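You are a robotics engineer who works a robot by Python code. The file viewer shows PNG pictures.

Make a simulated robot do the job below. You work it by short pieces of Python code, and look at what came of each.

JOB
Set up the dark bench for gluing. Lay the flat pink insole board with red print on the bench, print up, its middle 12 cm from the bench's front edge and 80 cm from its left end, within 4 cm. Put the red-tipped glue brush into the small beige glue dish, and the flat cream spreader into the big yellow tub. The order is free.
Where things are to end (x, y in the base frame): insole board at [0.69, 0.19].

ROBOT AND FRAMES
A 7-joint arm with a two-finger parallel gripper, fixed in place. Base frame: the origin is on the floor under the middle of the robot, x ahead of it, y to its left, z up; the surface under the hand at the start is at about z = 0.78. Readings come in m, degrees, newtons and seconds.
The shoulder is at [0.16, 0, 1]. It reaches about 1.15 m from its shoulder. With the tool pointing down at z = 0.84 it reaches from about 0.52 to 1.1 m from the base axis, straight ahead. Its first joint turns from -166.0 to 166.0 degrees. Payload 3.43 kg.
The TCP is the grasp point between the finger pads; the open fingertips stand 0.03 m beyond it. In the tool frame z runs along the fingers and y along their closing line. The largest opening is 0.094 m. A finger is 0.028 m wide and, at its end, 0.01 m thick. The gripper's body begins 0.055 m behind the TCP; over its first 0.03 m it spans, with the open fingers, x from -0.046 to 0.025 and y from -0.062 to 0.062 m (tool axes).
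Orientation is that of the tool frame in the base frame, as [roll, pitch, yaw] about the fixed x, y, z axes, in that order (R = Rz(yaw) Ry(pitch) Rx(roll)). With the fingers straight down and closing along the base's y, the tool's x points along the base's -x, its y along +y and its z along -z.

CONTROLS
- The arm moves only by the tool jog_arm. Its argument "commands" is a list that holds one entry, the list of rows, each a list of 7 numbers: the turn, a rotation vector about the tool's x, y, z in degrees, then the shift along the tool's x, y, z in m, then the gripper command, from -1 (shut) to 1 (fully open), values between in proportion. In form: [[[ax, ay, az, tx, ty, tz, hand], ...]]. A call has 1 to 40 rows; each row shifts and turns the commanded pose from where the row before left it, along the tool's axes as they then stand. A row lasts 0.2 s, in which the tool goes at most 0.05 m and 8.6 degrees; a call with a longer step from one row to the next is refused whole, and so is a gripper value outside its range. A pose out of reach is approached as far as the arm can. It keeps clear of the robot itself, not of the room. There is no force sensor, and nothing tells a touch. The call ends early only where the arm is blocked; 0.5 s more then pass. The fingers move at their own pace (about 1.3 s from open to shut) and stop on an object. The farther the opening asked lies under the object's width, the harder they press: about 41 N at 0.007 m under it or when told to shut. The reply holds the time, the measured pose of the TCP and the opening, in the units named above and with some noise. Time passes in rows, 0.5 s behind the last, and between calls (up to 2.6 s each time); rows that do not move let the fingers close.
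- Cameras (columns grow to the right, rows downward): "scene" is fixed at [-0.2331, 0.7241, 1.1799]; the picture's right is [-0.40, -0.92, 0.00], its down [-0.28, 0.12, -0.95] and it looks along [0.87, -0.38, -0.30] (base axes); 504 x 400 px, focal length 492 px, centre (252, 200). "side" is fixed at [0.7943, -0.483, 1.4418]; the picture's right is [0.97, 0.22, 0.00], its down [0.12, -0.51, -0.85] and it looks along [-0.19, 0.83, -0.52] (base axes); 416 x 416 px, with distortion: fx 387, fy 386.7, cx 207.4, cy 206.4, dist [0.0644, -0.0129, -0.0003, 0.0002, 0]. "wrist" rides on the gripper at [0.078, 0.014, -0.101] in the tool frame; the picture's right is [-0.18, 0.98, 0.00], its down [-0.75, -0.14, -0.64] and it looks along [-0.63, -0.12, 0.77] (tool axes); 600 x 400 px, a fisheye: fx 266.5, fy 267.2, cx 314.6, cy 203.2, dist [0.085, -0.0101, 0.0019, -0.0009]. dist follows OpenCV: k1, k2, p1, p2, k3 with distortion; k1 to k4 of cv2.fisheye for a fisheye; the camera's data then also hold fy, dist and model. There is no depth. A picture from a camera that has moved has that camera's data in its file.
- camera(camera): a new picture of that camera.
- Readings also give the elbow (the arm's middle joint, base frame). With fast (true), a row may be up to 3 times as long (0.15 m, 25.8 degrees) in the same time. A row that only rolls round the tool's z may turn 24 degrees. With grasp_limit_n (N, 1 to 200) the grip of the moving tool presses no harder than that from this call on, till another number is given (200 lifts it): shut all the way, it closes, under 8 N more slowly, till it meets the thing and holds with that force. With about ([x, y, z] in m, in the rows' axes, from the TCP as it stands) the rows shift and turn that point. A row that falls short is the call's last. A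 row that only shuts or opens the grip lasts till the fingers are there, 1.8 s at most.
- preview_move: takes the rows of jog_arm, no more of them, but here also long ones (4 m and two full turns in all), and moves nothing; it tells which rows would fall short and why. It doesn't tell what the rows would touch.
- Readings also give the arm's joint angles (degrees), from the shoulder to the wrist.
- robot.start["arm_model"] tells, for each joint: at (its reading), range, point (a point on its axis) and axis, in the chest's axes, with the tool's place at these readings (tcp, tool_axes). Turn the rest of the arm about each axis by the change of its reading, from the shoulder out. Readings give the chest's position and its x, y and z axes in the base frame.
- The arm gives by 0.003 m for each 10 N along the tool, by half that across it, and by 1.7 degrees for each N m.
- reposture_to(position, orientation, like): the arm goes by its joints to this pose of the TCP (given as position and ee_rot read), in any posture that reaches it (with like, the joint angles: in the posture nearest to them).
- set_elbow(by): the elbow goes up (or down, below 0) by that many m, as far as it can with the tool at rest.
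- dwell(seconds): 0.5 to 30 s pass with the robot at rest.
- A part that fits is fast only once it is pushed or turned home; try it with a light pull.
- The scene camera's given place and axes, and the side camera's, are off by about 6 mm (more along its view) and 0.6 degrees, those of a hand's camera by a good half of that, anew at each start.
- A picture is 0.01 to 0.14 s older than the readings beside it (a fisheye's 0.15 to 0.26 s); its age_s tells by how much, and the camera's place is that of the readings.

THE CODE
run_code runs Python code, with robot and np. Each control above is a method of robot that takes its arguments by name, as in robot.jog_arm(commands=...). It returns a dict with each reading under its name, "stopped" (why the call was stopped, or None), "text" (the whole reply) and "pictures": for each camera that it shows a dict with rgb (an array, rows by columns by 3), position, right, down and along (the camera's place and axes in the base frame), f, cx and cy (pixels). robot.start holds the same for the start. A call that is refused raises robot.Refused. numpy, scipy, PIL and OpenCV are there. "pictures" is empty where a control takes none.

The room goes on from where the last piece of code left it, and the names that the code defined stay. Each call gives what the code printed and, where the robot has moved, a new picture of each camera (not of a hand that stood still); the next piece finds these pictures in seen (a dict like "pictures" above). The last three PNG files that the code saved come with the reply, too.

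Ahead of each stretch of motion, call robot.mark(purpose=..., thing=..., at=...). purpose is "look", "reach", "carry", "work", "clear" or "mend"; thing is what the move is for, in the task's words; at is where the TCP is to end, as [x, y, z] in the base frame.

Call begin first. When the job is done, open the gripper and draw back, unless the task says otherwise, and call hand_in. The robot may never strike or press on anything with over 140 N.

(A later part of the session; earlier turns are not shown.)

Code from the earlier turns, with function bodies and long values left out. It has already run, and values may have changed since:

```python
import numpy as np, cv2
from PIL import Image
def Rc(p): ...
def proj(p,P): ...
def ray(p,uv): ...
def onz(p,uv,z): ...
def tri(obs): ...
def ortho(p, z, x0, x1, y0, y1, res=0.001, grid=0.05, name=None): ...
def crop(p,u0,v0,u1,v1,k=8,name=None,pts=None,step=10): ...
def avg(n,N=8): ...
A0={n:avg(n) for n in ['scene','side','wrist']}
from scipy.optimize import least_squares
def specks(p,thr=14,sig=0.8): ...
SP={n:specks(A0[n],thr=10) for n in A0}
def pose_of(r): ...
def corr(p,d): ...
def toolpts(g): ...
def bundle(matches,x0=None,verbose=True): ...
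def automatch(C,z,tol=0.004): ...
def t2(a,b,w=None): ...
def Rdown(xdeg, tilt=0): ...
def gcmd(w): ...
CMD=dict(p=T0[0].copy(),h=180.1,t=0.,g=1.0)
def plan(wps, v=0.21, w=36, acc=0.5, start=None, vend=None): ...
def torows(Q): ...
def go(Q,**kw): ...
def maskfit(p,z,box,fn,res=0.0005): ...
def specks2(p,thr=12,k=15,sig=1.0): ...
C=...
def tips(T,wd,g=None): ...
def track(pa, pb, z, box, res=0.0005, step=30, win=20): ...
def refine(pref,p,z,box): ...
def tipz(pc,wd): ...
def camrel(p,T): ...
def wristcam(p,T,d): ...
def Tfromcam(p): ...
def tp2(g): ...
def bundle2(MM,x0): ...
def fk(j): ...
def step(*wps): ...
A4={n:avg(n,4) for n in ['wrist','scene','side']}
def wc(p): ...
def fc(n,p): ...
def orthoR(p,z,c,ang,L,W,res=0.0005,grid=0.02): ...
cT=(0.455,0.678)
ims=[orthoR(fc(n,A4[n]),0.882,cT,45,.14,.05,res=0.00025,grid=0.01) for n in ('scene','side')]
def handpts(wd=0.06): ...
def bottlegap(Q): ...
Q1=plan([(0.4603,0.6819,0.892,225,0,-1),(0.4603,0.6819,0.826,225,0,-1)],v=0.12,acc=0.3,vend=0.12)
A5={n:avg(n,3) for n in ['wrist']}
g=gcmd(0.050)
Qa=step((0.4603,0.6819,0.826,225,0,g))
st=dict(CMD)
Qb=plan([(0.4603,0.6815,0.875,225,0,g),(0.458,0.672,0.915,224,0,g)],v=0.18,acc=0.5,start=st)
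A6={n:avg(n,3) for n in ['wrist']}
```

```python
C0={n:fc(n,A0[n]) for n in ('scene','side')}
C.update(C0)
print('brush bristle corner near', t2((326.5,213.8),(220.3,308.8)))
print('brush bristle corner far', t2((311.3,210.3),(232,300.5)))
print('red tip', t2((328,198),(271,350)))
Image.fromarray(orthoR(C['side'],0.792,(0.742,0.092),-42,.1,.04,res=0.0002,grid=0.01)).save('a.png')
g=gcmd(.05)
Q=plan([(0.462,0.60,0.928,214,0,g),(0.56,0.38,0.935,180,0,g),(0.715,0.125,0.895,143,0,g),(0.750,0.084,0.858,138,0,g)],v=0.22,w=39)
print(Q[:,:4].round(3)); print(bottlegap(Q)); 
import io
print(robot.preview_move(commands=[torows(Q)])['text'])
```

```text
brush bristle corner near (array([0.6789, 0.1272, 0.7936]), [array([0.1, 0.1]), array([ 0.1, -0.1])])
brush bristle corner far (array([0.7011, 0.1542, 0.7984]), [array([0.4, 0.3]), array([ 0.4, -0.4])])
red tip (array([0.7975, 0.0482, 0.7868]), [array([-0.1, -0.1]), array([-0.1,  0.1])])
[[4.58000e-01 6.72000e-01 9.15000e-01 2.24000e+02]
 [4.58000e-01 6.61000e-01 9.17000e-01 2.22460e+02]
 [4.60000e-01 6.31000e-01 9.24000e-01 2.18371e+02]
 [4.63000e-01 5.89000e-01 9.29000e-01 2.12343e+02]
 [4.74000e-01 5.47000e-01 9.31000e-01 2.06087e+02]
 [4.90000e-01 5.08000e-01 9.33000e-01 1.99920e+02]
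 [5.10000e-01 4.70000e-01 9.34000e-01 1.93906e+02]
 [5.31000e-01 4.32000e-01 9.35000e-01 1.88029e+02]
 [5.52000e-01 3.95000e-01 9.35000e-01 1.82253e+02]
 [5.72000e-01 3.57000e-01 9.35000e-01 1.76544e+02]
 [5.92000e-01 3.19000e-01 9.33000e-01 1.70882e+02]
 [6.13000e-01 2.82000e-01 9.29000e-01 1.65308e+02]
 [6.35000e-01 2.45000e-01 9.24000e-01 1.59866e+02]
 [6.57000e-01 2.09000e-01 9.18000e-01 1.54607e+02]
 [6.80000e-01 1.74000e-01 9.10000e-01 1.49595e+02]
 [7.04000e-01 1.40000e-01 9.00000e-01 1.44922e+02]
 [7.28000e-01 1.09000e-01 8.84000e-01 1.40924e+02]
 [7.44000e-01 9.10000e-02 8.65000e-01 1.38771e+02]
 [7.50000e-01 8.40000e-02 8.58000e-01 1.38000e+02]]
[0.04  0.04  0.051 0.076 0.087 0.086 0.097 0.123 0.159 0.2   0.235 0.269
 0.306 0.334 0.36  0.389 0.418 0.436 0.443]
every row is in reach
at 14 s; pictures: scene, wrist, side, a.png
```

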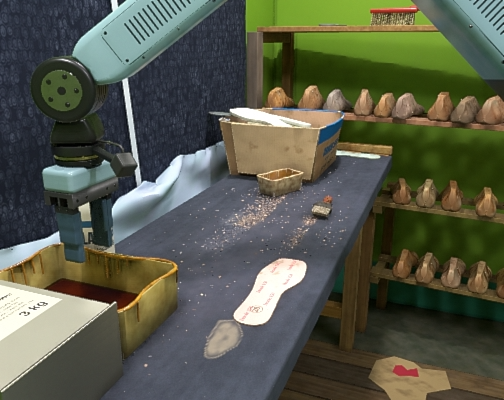

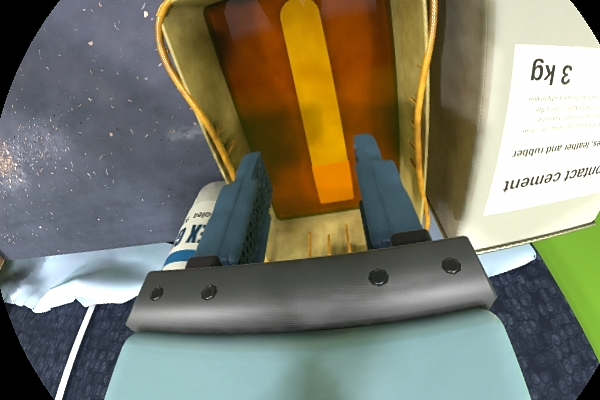

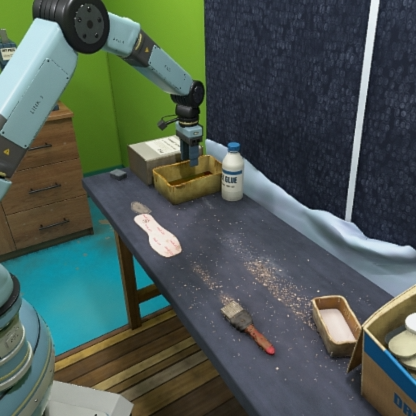

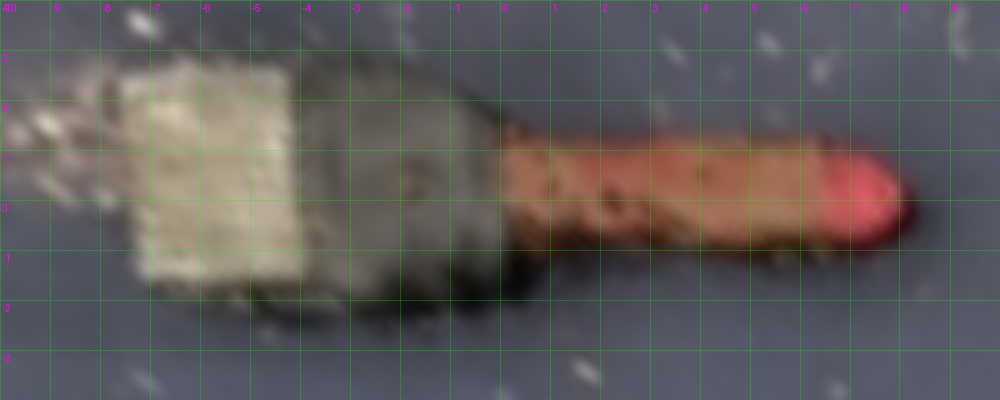

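```python
robot.mark(purpose='reach',thing='red-tipped glue brush',at=[0.756,0.082,0.813])
Q=plan([(0.462,0.60,0.928,214,0,g),(0.56,0.38,0.935,180,0,g),(0.72,0.125,0.895,143,0,g),(0.755,0.083,0.858,138,0,g)],v=0.22,w=39)
r=go(Q)
A7={n:avg(n,4) for n in ['wrist','scene','side']}
Image.fromarray(A7['wrist']['rgb']).resize((1800,1200),Image.BICUBIC).save('a.png')
```

```text
rows 18 stopped None pos [0.7542 0.0811 0.8598] err mm [-0.8 -1.9  1.8] rot err [ 0.07 -0.07 -0.  ] grip 0.0504 joints [-21.8, 33.7, -17.9, 111.3, 16.3, 37.4, 35.7]
at 18 s; pictures: scene, wrist, side, a.png
```

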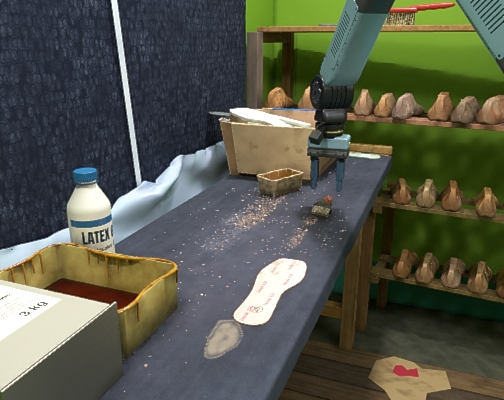

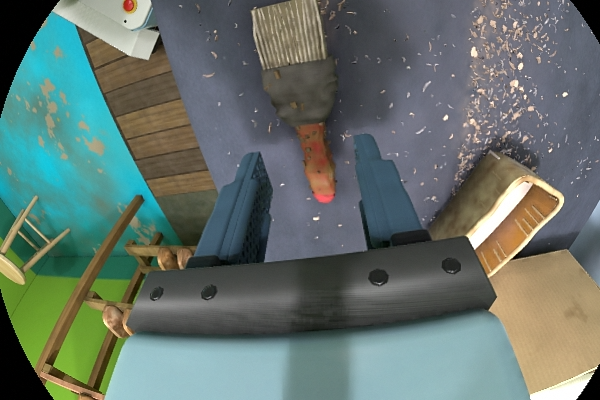

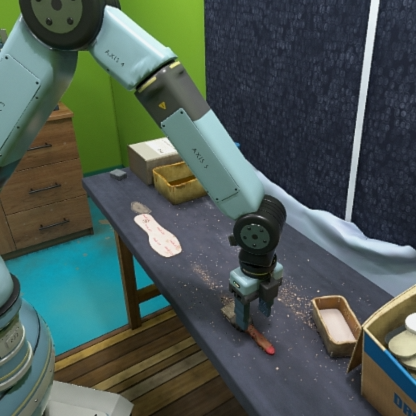

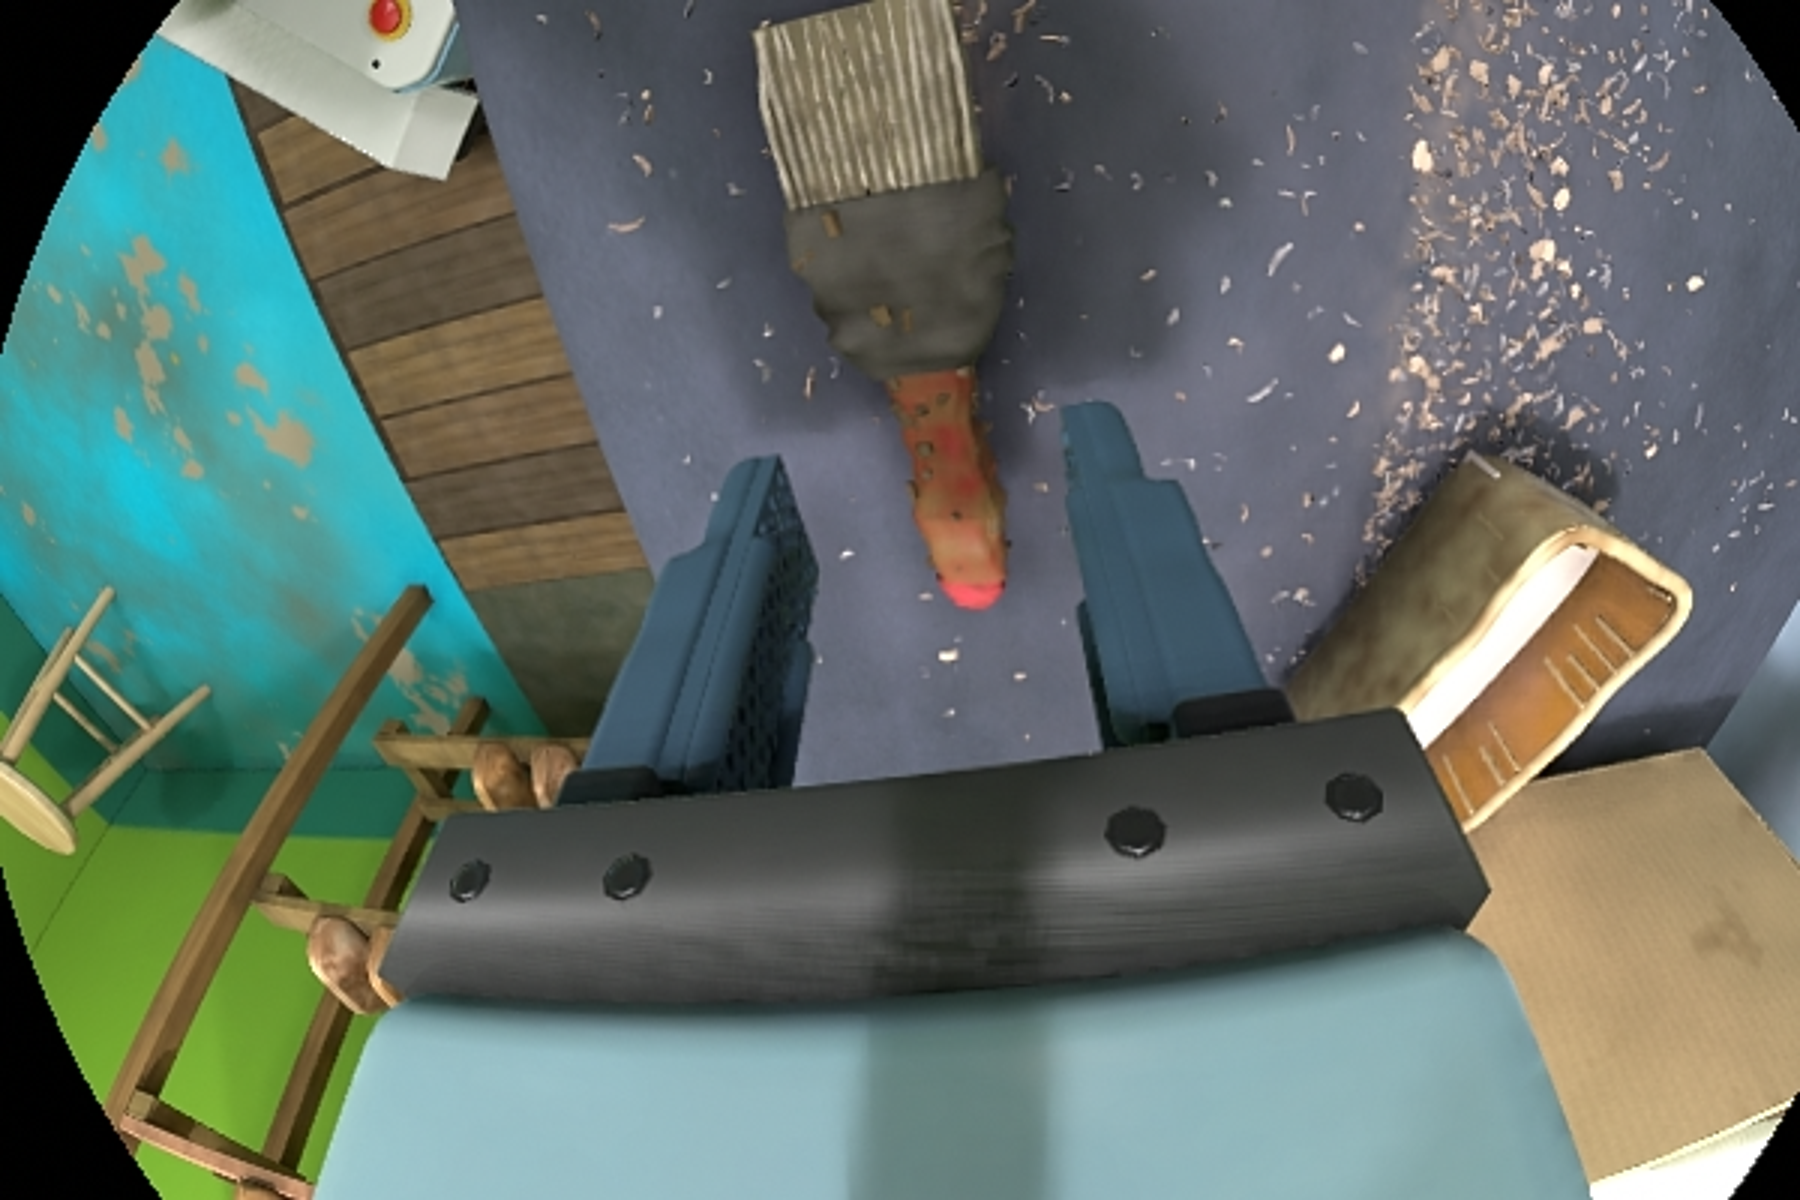

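```python
w7=wc(A7['wrist'])
def specfit(p,refs,z,tol=0.004,it=4):
    from scipy.spatial import cKDTree
    sp=specks2(p); sp=sp[sp[:,2]>120]
    Wref=np.vstack([np.array([onz(C[v],u[:2],z) for u in SP[v]]) for v in refs])
    d,_=cKDTree(Wref).query(Wref,2)
    q=p
    for k in range(it):
        W=np.array([onz(q,u[:2],z) for u in sp]); dd,_=cKDTree(W).query(W,2)
        d,j=cKDTree(Wref).query(W); ok=(d<tol)&(dd[:,1]>0.008)&(np.linalg.norm(W-q['position'],axis=1)<0.33)
        def f(x):
            c=corr(p,x); return np.r_[(np.array([onz(c,u[:2],z) for u in sp[ok]])-Wref[j[ok]])[:,:2].ravel()/.001,x[:3]/.006,x[3:]/np.radians(.3)]
        o=least_squares(f,np.zeros(6),loss='soft_l1',x_scale=.001); q=corr(p,o.x); tol=max(tol*.75,.002)
    print(ok.sum(),'rms',np.sqrt(np.mean(o.fun**2)).round(2),'shift',((q['position']-p['position'])*1000).round(1),np.degrees(o.x[3:]).round(2)); return q
w7r=specfit(w7,['side'],0.7794,tol=.006,it=6)
ims=[orthoR(p,0.7794,(0.76,0.10),-42,.14,.13,res=0.0004) for p in (w7r,C['side'])]
Image.fromarray(np.hstack(ims)).save('a.png')
ims=[orthoR(p,0.792,(0.742,0.092),-42,.1,.04,res=0.0002,grid=0.01) for p in (w7r,C['side'])]
Image.fromarray(np.vstack(ims)).save('b.png')
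ims=[orthoR(p,0.828,(0.921,0.125),-71,.11,.06,res=0.0003,grid=0.01) for p in (w7r,C['side'],C['scene'],C['w1'])]
Image.fromarray(np.vstack([np.hstack(ims[:2]),np.hstack(ims[2:])])).save('c.png')
```

```text
28 rms 0.52 shift [-1.3  2.3  1.3] [-0.01 -0.09  0.11]
at 18 s; pictures: a.png, b.png, c.png
```

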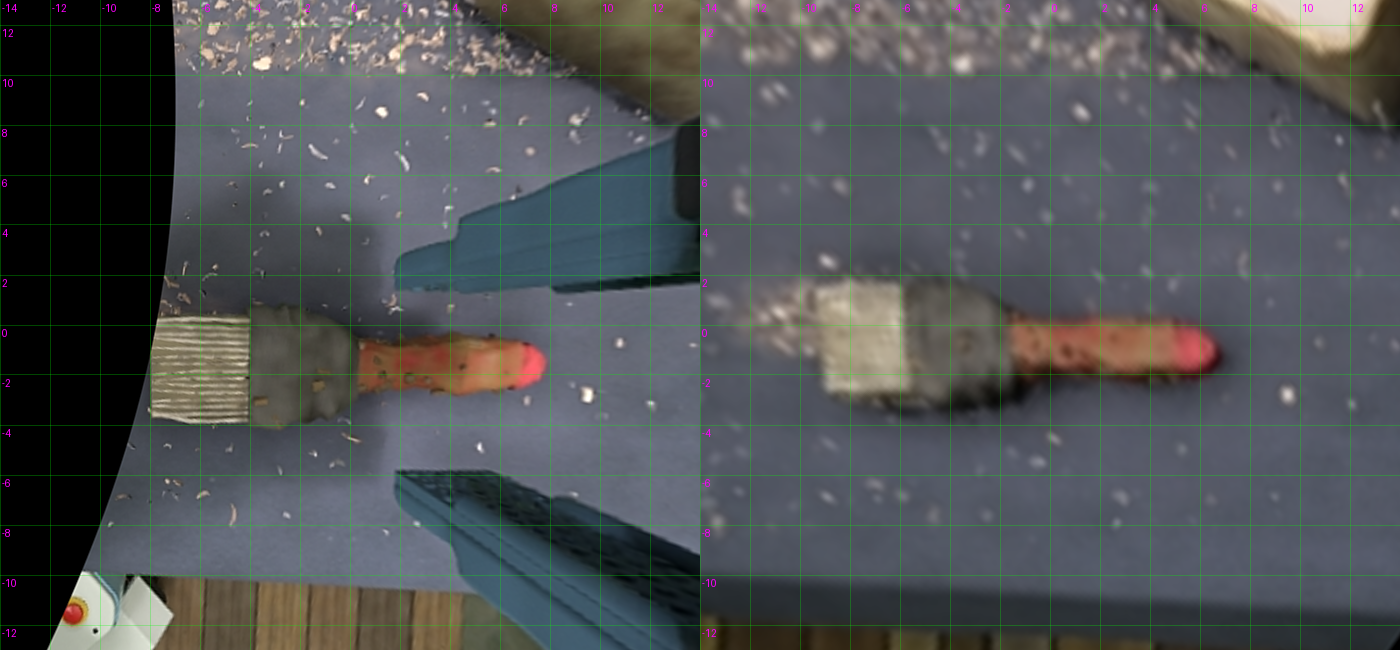

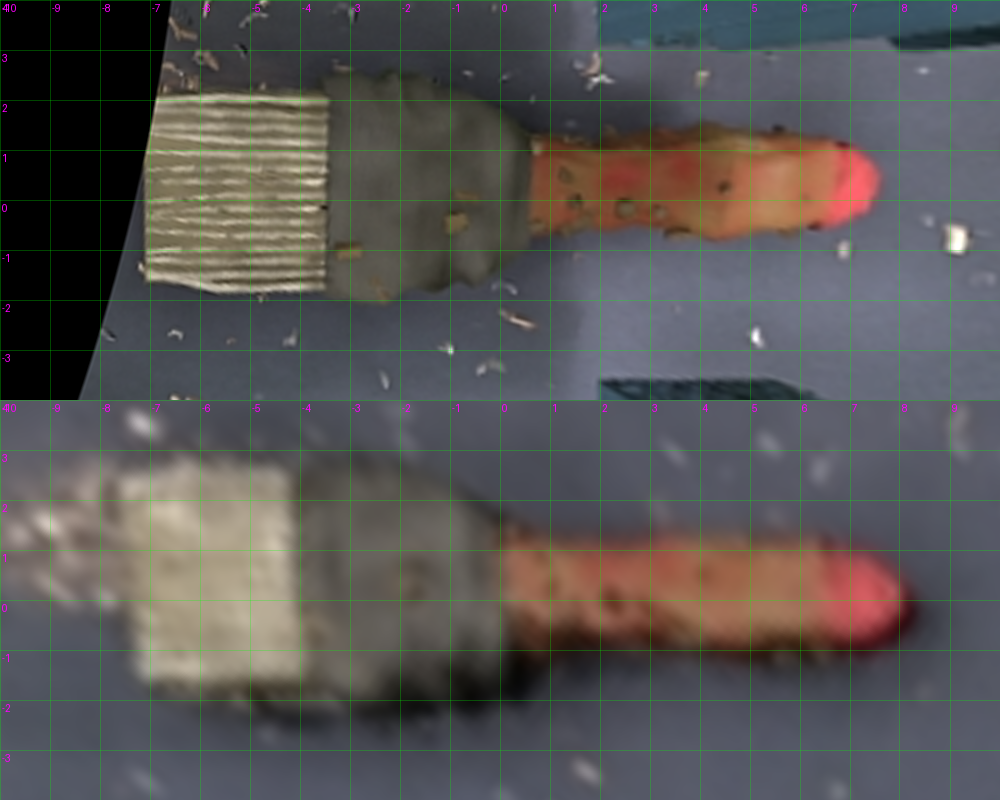

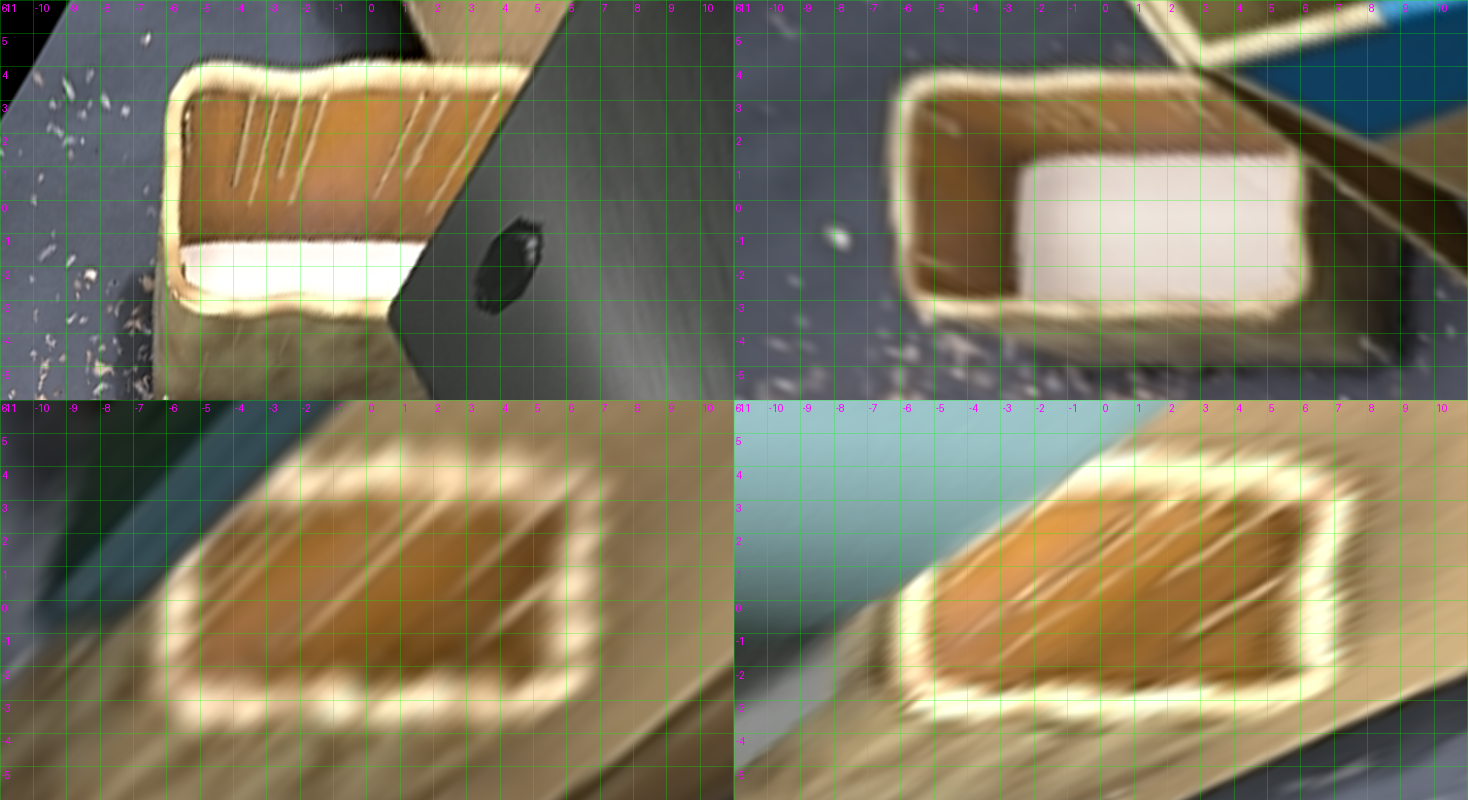

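```python
print('flap far bottom',tri([(w7r,np.array((567,250.))),(C['scene'],np.array((229,174.)))]))
print('flap near bottom',tri([(C['side'],np.array((346.5,372.))),(C['scene'],np.array((310,179.))),(C['w1'],np.array((73,308.5)))]))
print('carton top corner',tri([(C['side'],np.array((360.5,326.5))),(C['scene'],np.array((318,128.))),(C['w1'],np.array((34,369.)))]))
eB=np.array([np.cos(np.radians(-42)),np.sin(np.radians(-42))]); nB=np.array([-eB[1],eB[0]])
G=np.array([.742,.092])+0.020*eB+0.0033*nB; print(G)
crop(A7['scene'],205,100,350,200,9,'a.png')
```

```text
flap far bottom (array([1.15182312, 0.18416125, 0.7771286 ]), [array([0.1, 0.1]), array([0. , 0.1])])
flap near bottom (array([0.93659844, 0.0223857 , 0.79856615]), [array([0. , 0.2]), array([-0.5,  0.1]), array([-0.7, -0.1])])
carton top corner (array([0.93475339, 0.00457989, 0.93476204]), [array([0.1, 1.5]), array([-0.7,  3.3]), array([-2.5,  5.6])])
[0.75907103 0.08106977]
at 18 s; pictures: a.png
```

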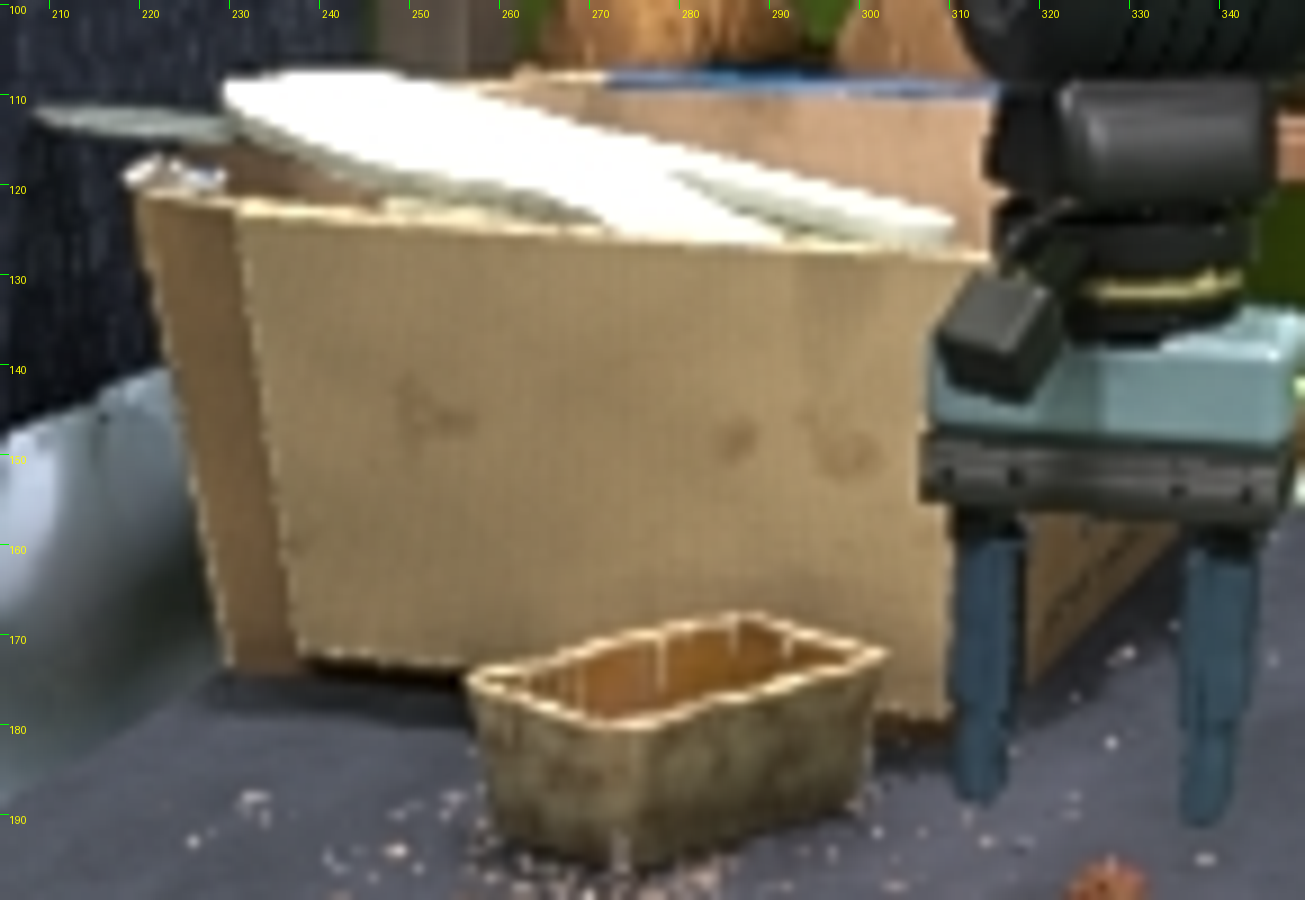

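```python
print('flap far bottom',tri([(w7r,np.array((567,250.))),(C['scene'],np.array((237.5,172.)))]))
robot.mark(purpose='reach',thing='red-tipped glue brush',at=[0.759,0.081,0.813])
g2=gcmd(.042)
Q=plan([(0.759,0.0812,0.835,138.3,0,g2),(0.759,0.0812,0.8125,138.3,0,g2)],v=0.1,acc=0.3,vend=0.15)
Q=np.vstack([Q,[0.759,0.0812,0.8125,138.3,0,-1]])
r=go(Q,grasp_limit_n=30)
A8={n:avg(n,4) for n in ['wrist','scene','side']}
Image.fromarray(A8['wrist']['rgb']).resize((1500,1000),Image.BICUBIC).save('a.png')
```

```text
flap far bottom (array([1.09535453, 0.17927613, 0.79856238]), [array([-0.8, -0.8]), array([-0.2, -0.5])])
rows 6 stopped None pos [0.758  0.0821 0.8144] err mm [-1.   0.9  1.9] rot err [-0.22  0.06 -0.3 ] grip 0.022 joints [-20.3, 37.9, -16.2, 111.2, 17.8, 33.3, 34.4]
at 21 s; pictures: scene, wrist, side, a.png
```

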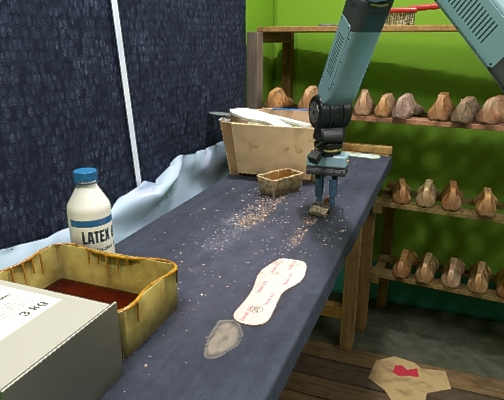

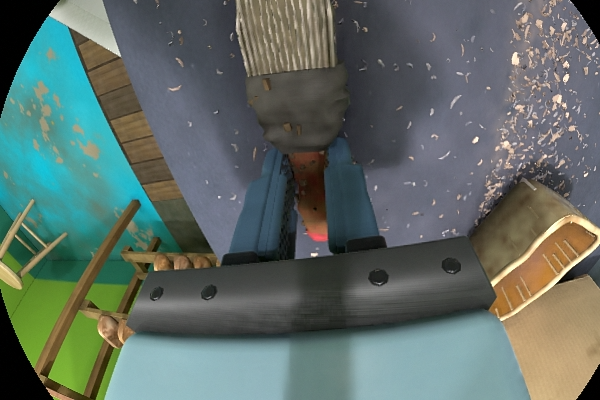

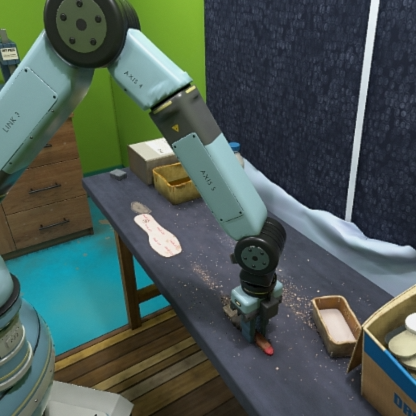

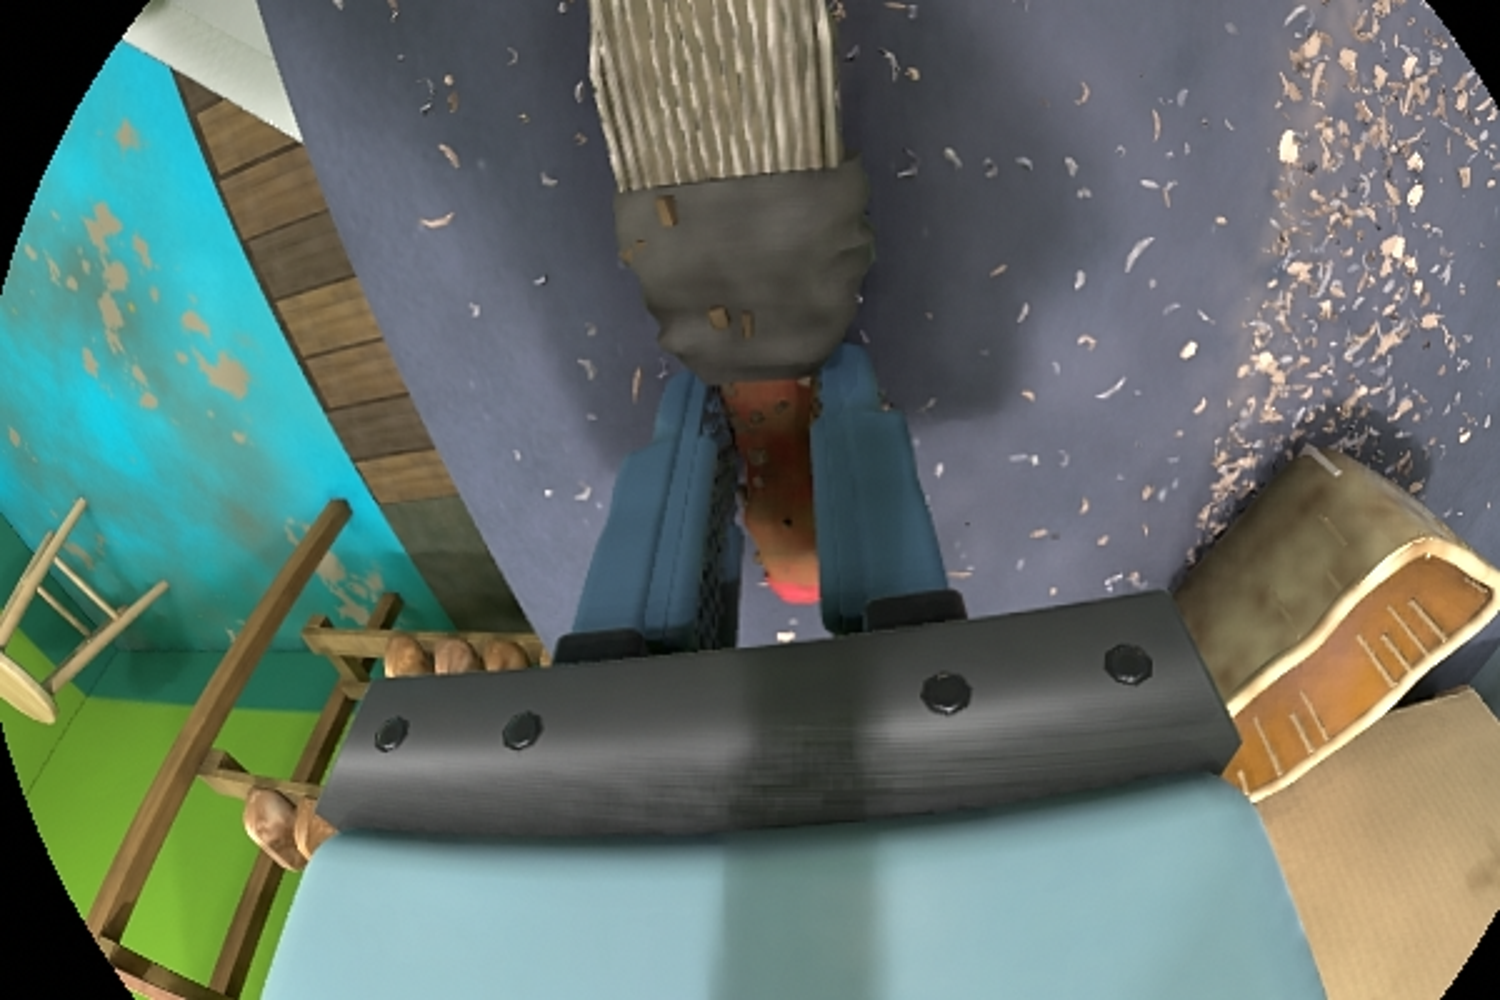

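```python
w8=wc(A8['wrist']); w8r=refine(w7r,w8,0.7794,(0.62,0.92,-0.05,0.25))
T8=Tfromcam(A8['wrist']); print(T8[0])
ims=[orthoR(p,0.796,(0.742,0.092),-42,.1,.04,res=0.0002,grid=0.01) for p in (w7r,w8r,fc('side',A8['side']))]
Image.fromarray(np.vstack(ims)).save('a.png')
a=crop(A0['scene'],300,180,345,225,14); b=crop(A8['scene'],300,180,345,225,14); Image.fromarray(np.hstack([a,b])).save('b.png')
```

```text
31 rms 0.22 shift mm [0.26 2.57 0.18] rot [0.01 0.33 0.04]
[0.75886785 0.08030905 0.81433143]
at 21 s; pictures: a.png, b.png
```

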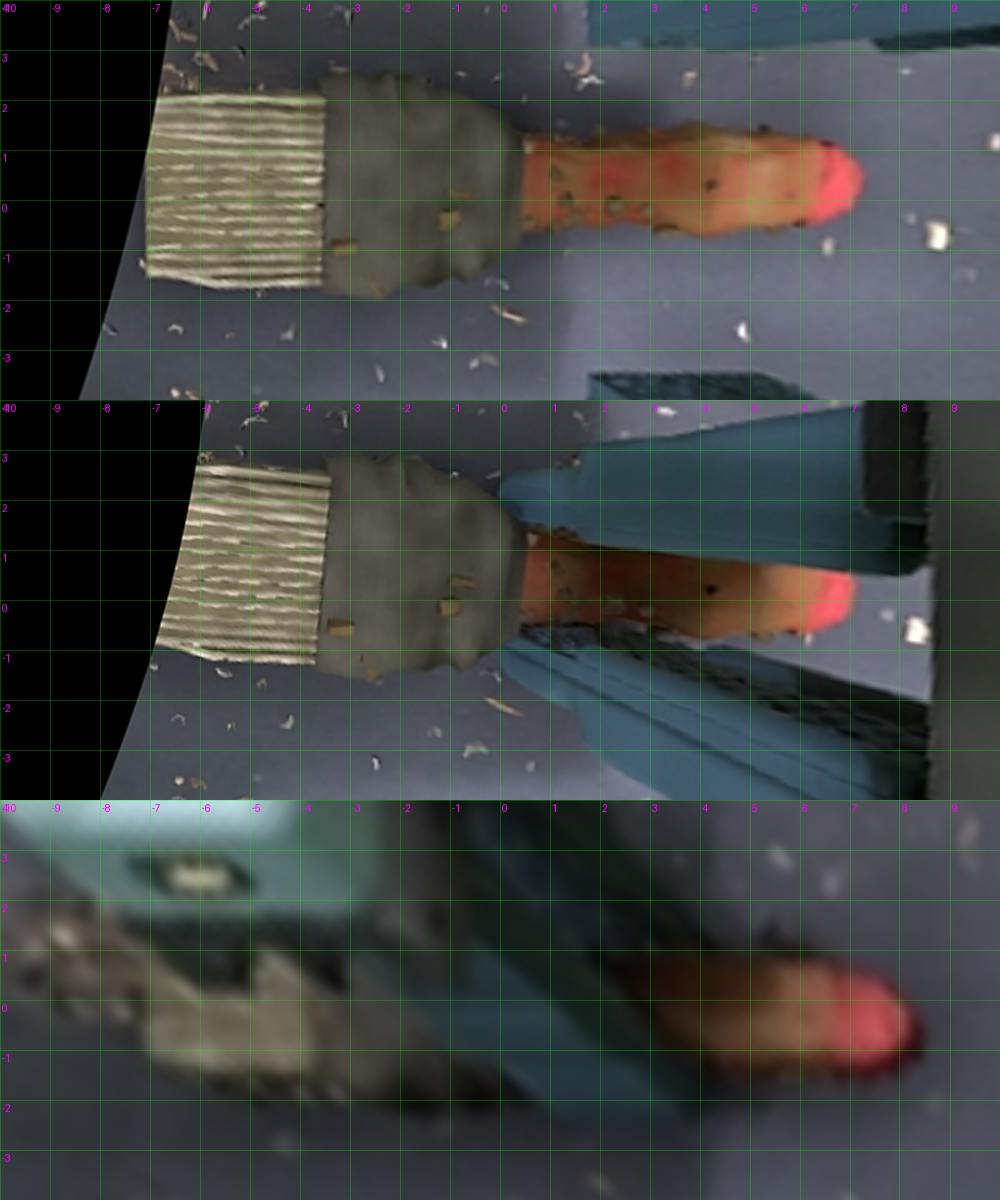

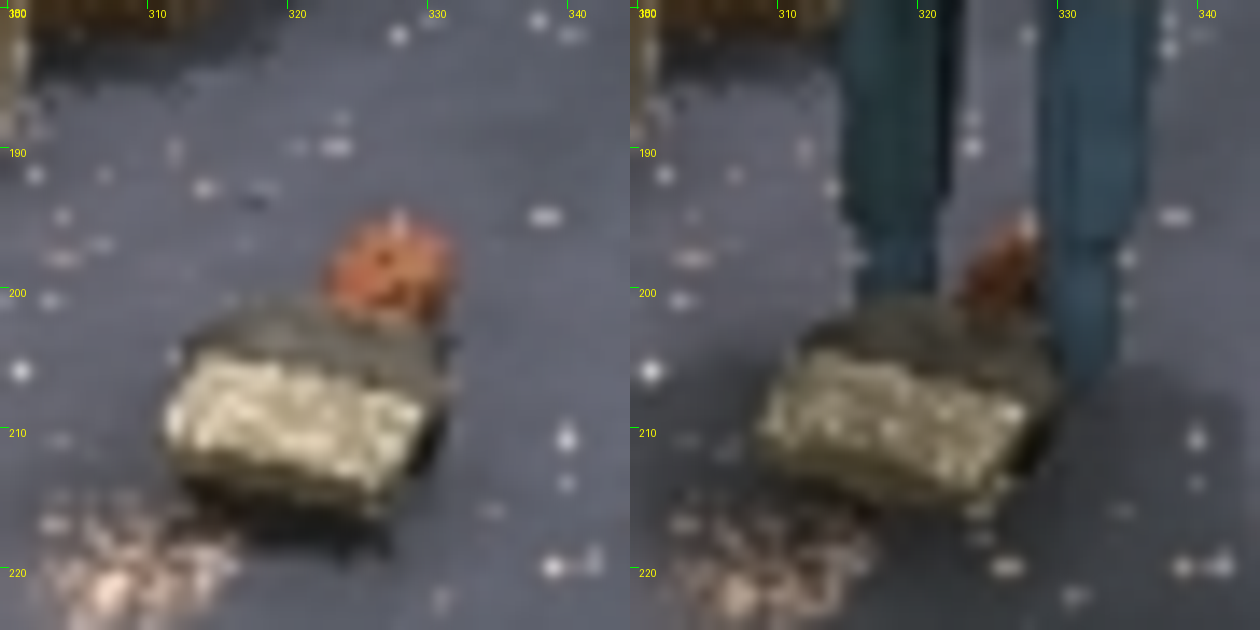

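```python
cD=np.array([.921,.125]); eD=np.array([np.cos(np.radians(-71)),np.sin(np.radians(-71))]); nD=np.array([-eD[1],eD[0]])
def dishf(P): P=np.atleast_2d(P); return np.c_[(P[:,:2]-cD)@eD,(P[:,:2]-cD)@nD,P[:,2]]
BR=dict(bb=(.091,.0055,.0285),bbl=(.091,.0235,.026),bbr=(.091,-.0125,.031),bt=(.091,.0055,.0165),fl=(.047,.025,.022),fr=(.047,-.019,.025),fu=(.04,.003,.034),hu=(-.024,-.001,.0325),tip=(-.061,-.003,.0265))
def flapgap(P):
    P=np.atleast_2d(P); n=np.array([-.703,.711]); z=np.clip(P[:,2],.80,.945)
    base=np.c_[np.full(len(P),.9355),.0224+(z-.7986)/(.942-.7986)*(-.0005-.0224)]
    return ((P[:,:2]-base)@n)
def placepose(h,t,a,b,z):
    R=Rdown(h,t); Pb=np.r_[cD+a*eD+b*nD,z]; return Pb-R@np.array(BR['bb'])
h,t=110.0,26
Pf=placepose(h,t,-.046,.004,.785); print(Pf)
R=Rdown(h,t)
for k,v in BR.items(): P=Pf+R@np.array(v); print(k,dishf(P).round(4),'flap',flapgap(P).round(4))
H=Pf+handpts(.032)@R.T; print('hand flap',flapgap(H).min()); D=dishf(H); print(D[D[:,2]<.835].round(4))
Ph=Pf+[0,0,.066]
Q=plan([(0.763,0.082,0.85,137,1,-1),(0.83,0.087,0.912,124,13,-1),(*Ph,h,t,-1)],v=0.17,w=30,acc=0.35)
for q in Q:
    P=q[:3]+np.array(list(BR.values()))@Rdown(q[3],q[4]).T; D=dishf(P)
    print(q[:5].round(3),'low z',D[:,2].min().round(3),'max b',D[:,1].max().round(3),'flap',flapgap(P).min().round(3),flapgap(q[:3]+handpts(.022)@Rdown(q[3],q[4]).T).min().round(3))
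print(robot.preview_move(commands=[torows(Q)])['text'])
```

```text
[0.92833849 0.10279744 0.8505074 ]
bb [[-0.046  0.004  0.785]] flap [0.123]
bbl [[-0.0474  0.022   0.7872]] flap [0.1165]
bbr [[-0.0446 -0.014   0.7828]] flap [0.1295]
bt [[-0.0513  0.0039  0.7958]] flap [0.1278]
fl [[-0.0096  0.0241  0.8101]] flap [0.0827]
fr [[-0.0076 -0.0198  0.8074]] flap [0.0996]
fu [[0.0023 0.0023 0.8024]] flap [0.0805]
hu [[ 5.920e-02 -7.000e-04  8.318e-01]] flap [0.0338]
tip [[ 0.0899 -0.0021  0.8534]] flap [0.0093]
hand flap 0.03149181781946798
[[ 0.0175  0.0156  0.8301]
 [ 0.0173  0.0256  0.8301]
 [ 0.0488  0.0162  0.8297]
 [ 0.0487  0.0262  0.8297]
 [ 0.0237  0.0157  0.8174]
 [ 0.0235  0.0257  0.8174]
 [ 0.018  -0.0164  0.8301]
 [ 0.0182 -0.0264  0.8301]
 [ 0.0494 -0.0158  0.8297]
 [ 0.0496 -0.0258  0.8297]
 [ 0.0242 -0.0163  0.8174]
 [ 0.0244 -0.0263  0.8174]]
[7.590e-01 8.100e-02 8.120e-01 1.383e+02 0.000e+00] low z 0.778 max b -0.14 flap 0.105 0.124
[7.59000e-01 8.10000e-02 8.20000e-01 1.38195e+02 5.50000e-02] low z 0.786 max b -0.14 flap 0.105 0.125
[7.61000e-01 8.20000e-02 8.41000e-01 1.37492e+02 6.04000e-01] low z 0.807 max b -0.138 flap 0.105 0.127
[7.72000e-01 8.30000e-02 8.71000e-01 1.34827e+02 2.91000e+00] low z 0.835 max b -0.13 flap 0.101 0.129
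[7.94000e-01 8.40000e-02 8.94000e-01 1.30603e+02 6.82800e+00] low z 0.852 max b -0.113 flap 0.089 0.117
[8.17000e-01 8.60000e-02 9.08000e-01 1.26335e+02 1.08250e+01] low z 0.861 max b -0.095 flap 0.076 0.102
[8.42000e-01 8.80000e-02 9.13000e-01 1.22051e+02 1.48050e+01] low z 0.86 max b -0.071 flap 0.061 0.086
[8.70000e-01 9.20000e-02 9.15000e-01 1.17763e+02 1.87820e+01] low z 0.856 max b -0.04 flap 0.046 0.07
[9.00000e-01 9.80000e-02 9.16000e-01 1.13627e+02 2.26250e+01] low z 0.853 max b -0.007 flap 0.031 0.053
[9.21000e-01 1.01000e-01 9.16000e-01 1.10955e+02 2.51110e+01] low z 0.85 max b 0.016 flap 0.02 0.041
[9.28e-01 1.03e-01 9.17e-01 1.10e+02 2.60e+01] low z 0.849 max b 0.024 flap 0.017 0.037
every row is in reach
at 21 s; pictures: scene, wrist, side
```

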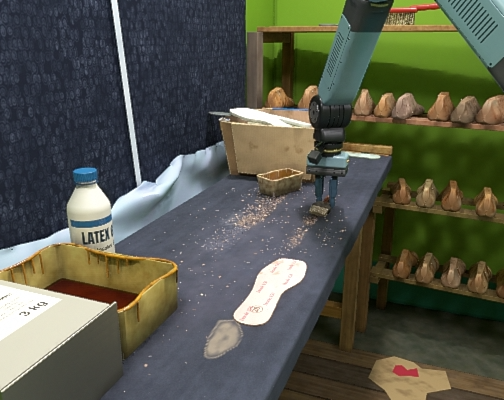

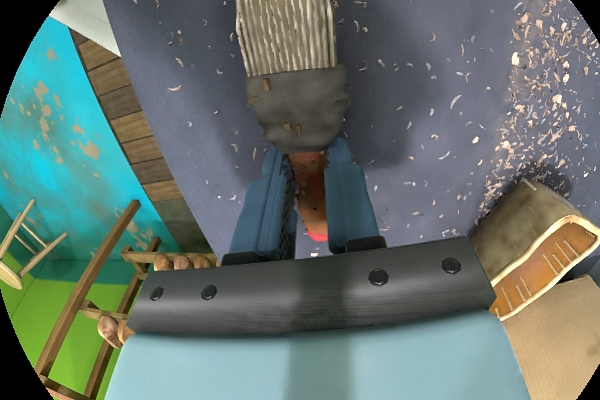

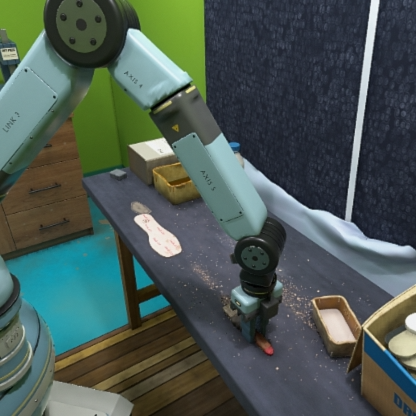

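```python
h,t=111.0,26
Pf=placepose(h,t,-.046,.004,.785); Ph=Pf+[0,0,.064]
robot.mark(purpose='carry',thing='red-tipped glue brush',at=[float(v) for v in Pf.round(3)])
Q=plan([(0.763,0.082,0.85,137,1,-1),(0.83,0.087,0.912,124,13,-1),(*Ph,h,t,-1)],v=0.17,w=30,acc=0.35,vend=0.2)
r=go(Q)
A9={n:avg(n,4) for n in ['wrist','scene','side']}
Image.fromarray(A9['wrist']['rgb']).resize((1500,1000),Image.BICUBIC).save('a.png')
T9=pose_of(r); pts=T9[0]+np.array(list(BR.values()))@T9[1].T
for n,box in [('side',(285,240,385,365)),('scene',(240,110,325,205))]:
    c=fc(n,A9[n]); crop(c,*box,10,f'{n}.png',pts=proj(c,pts))
```

```text
rows 11 stopped None pos [0.9297 0.102  0.9158] err mm [ 0.2 -1.1  1.3] rot err [-0.   0.   0.1] grip 0.0 joints [-38.2, 50.8, -40.9, 81.9, 6.5, 50.5, 75.9]
at 23 s; pictures: scene, wrist, side, a.png, side.png, scene.png
```

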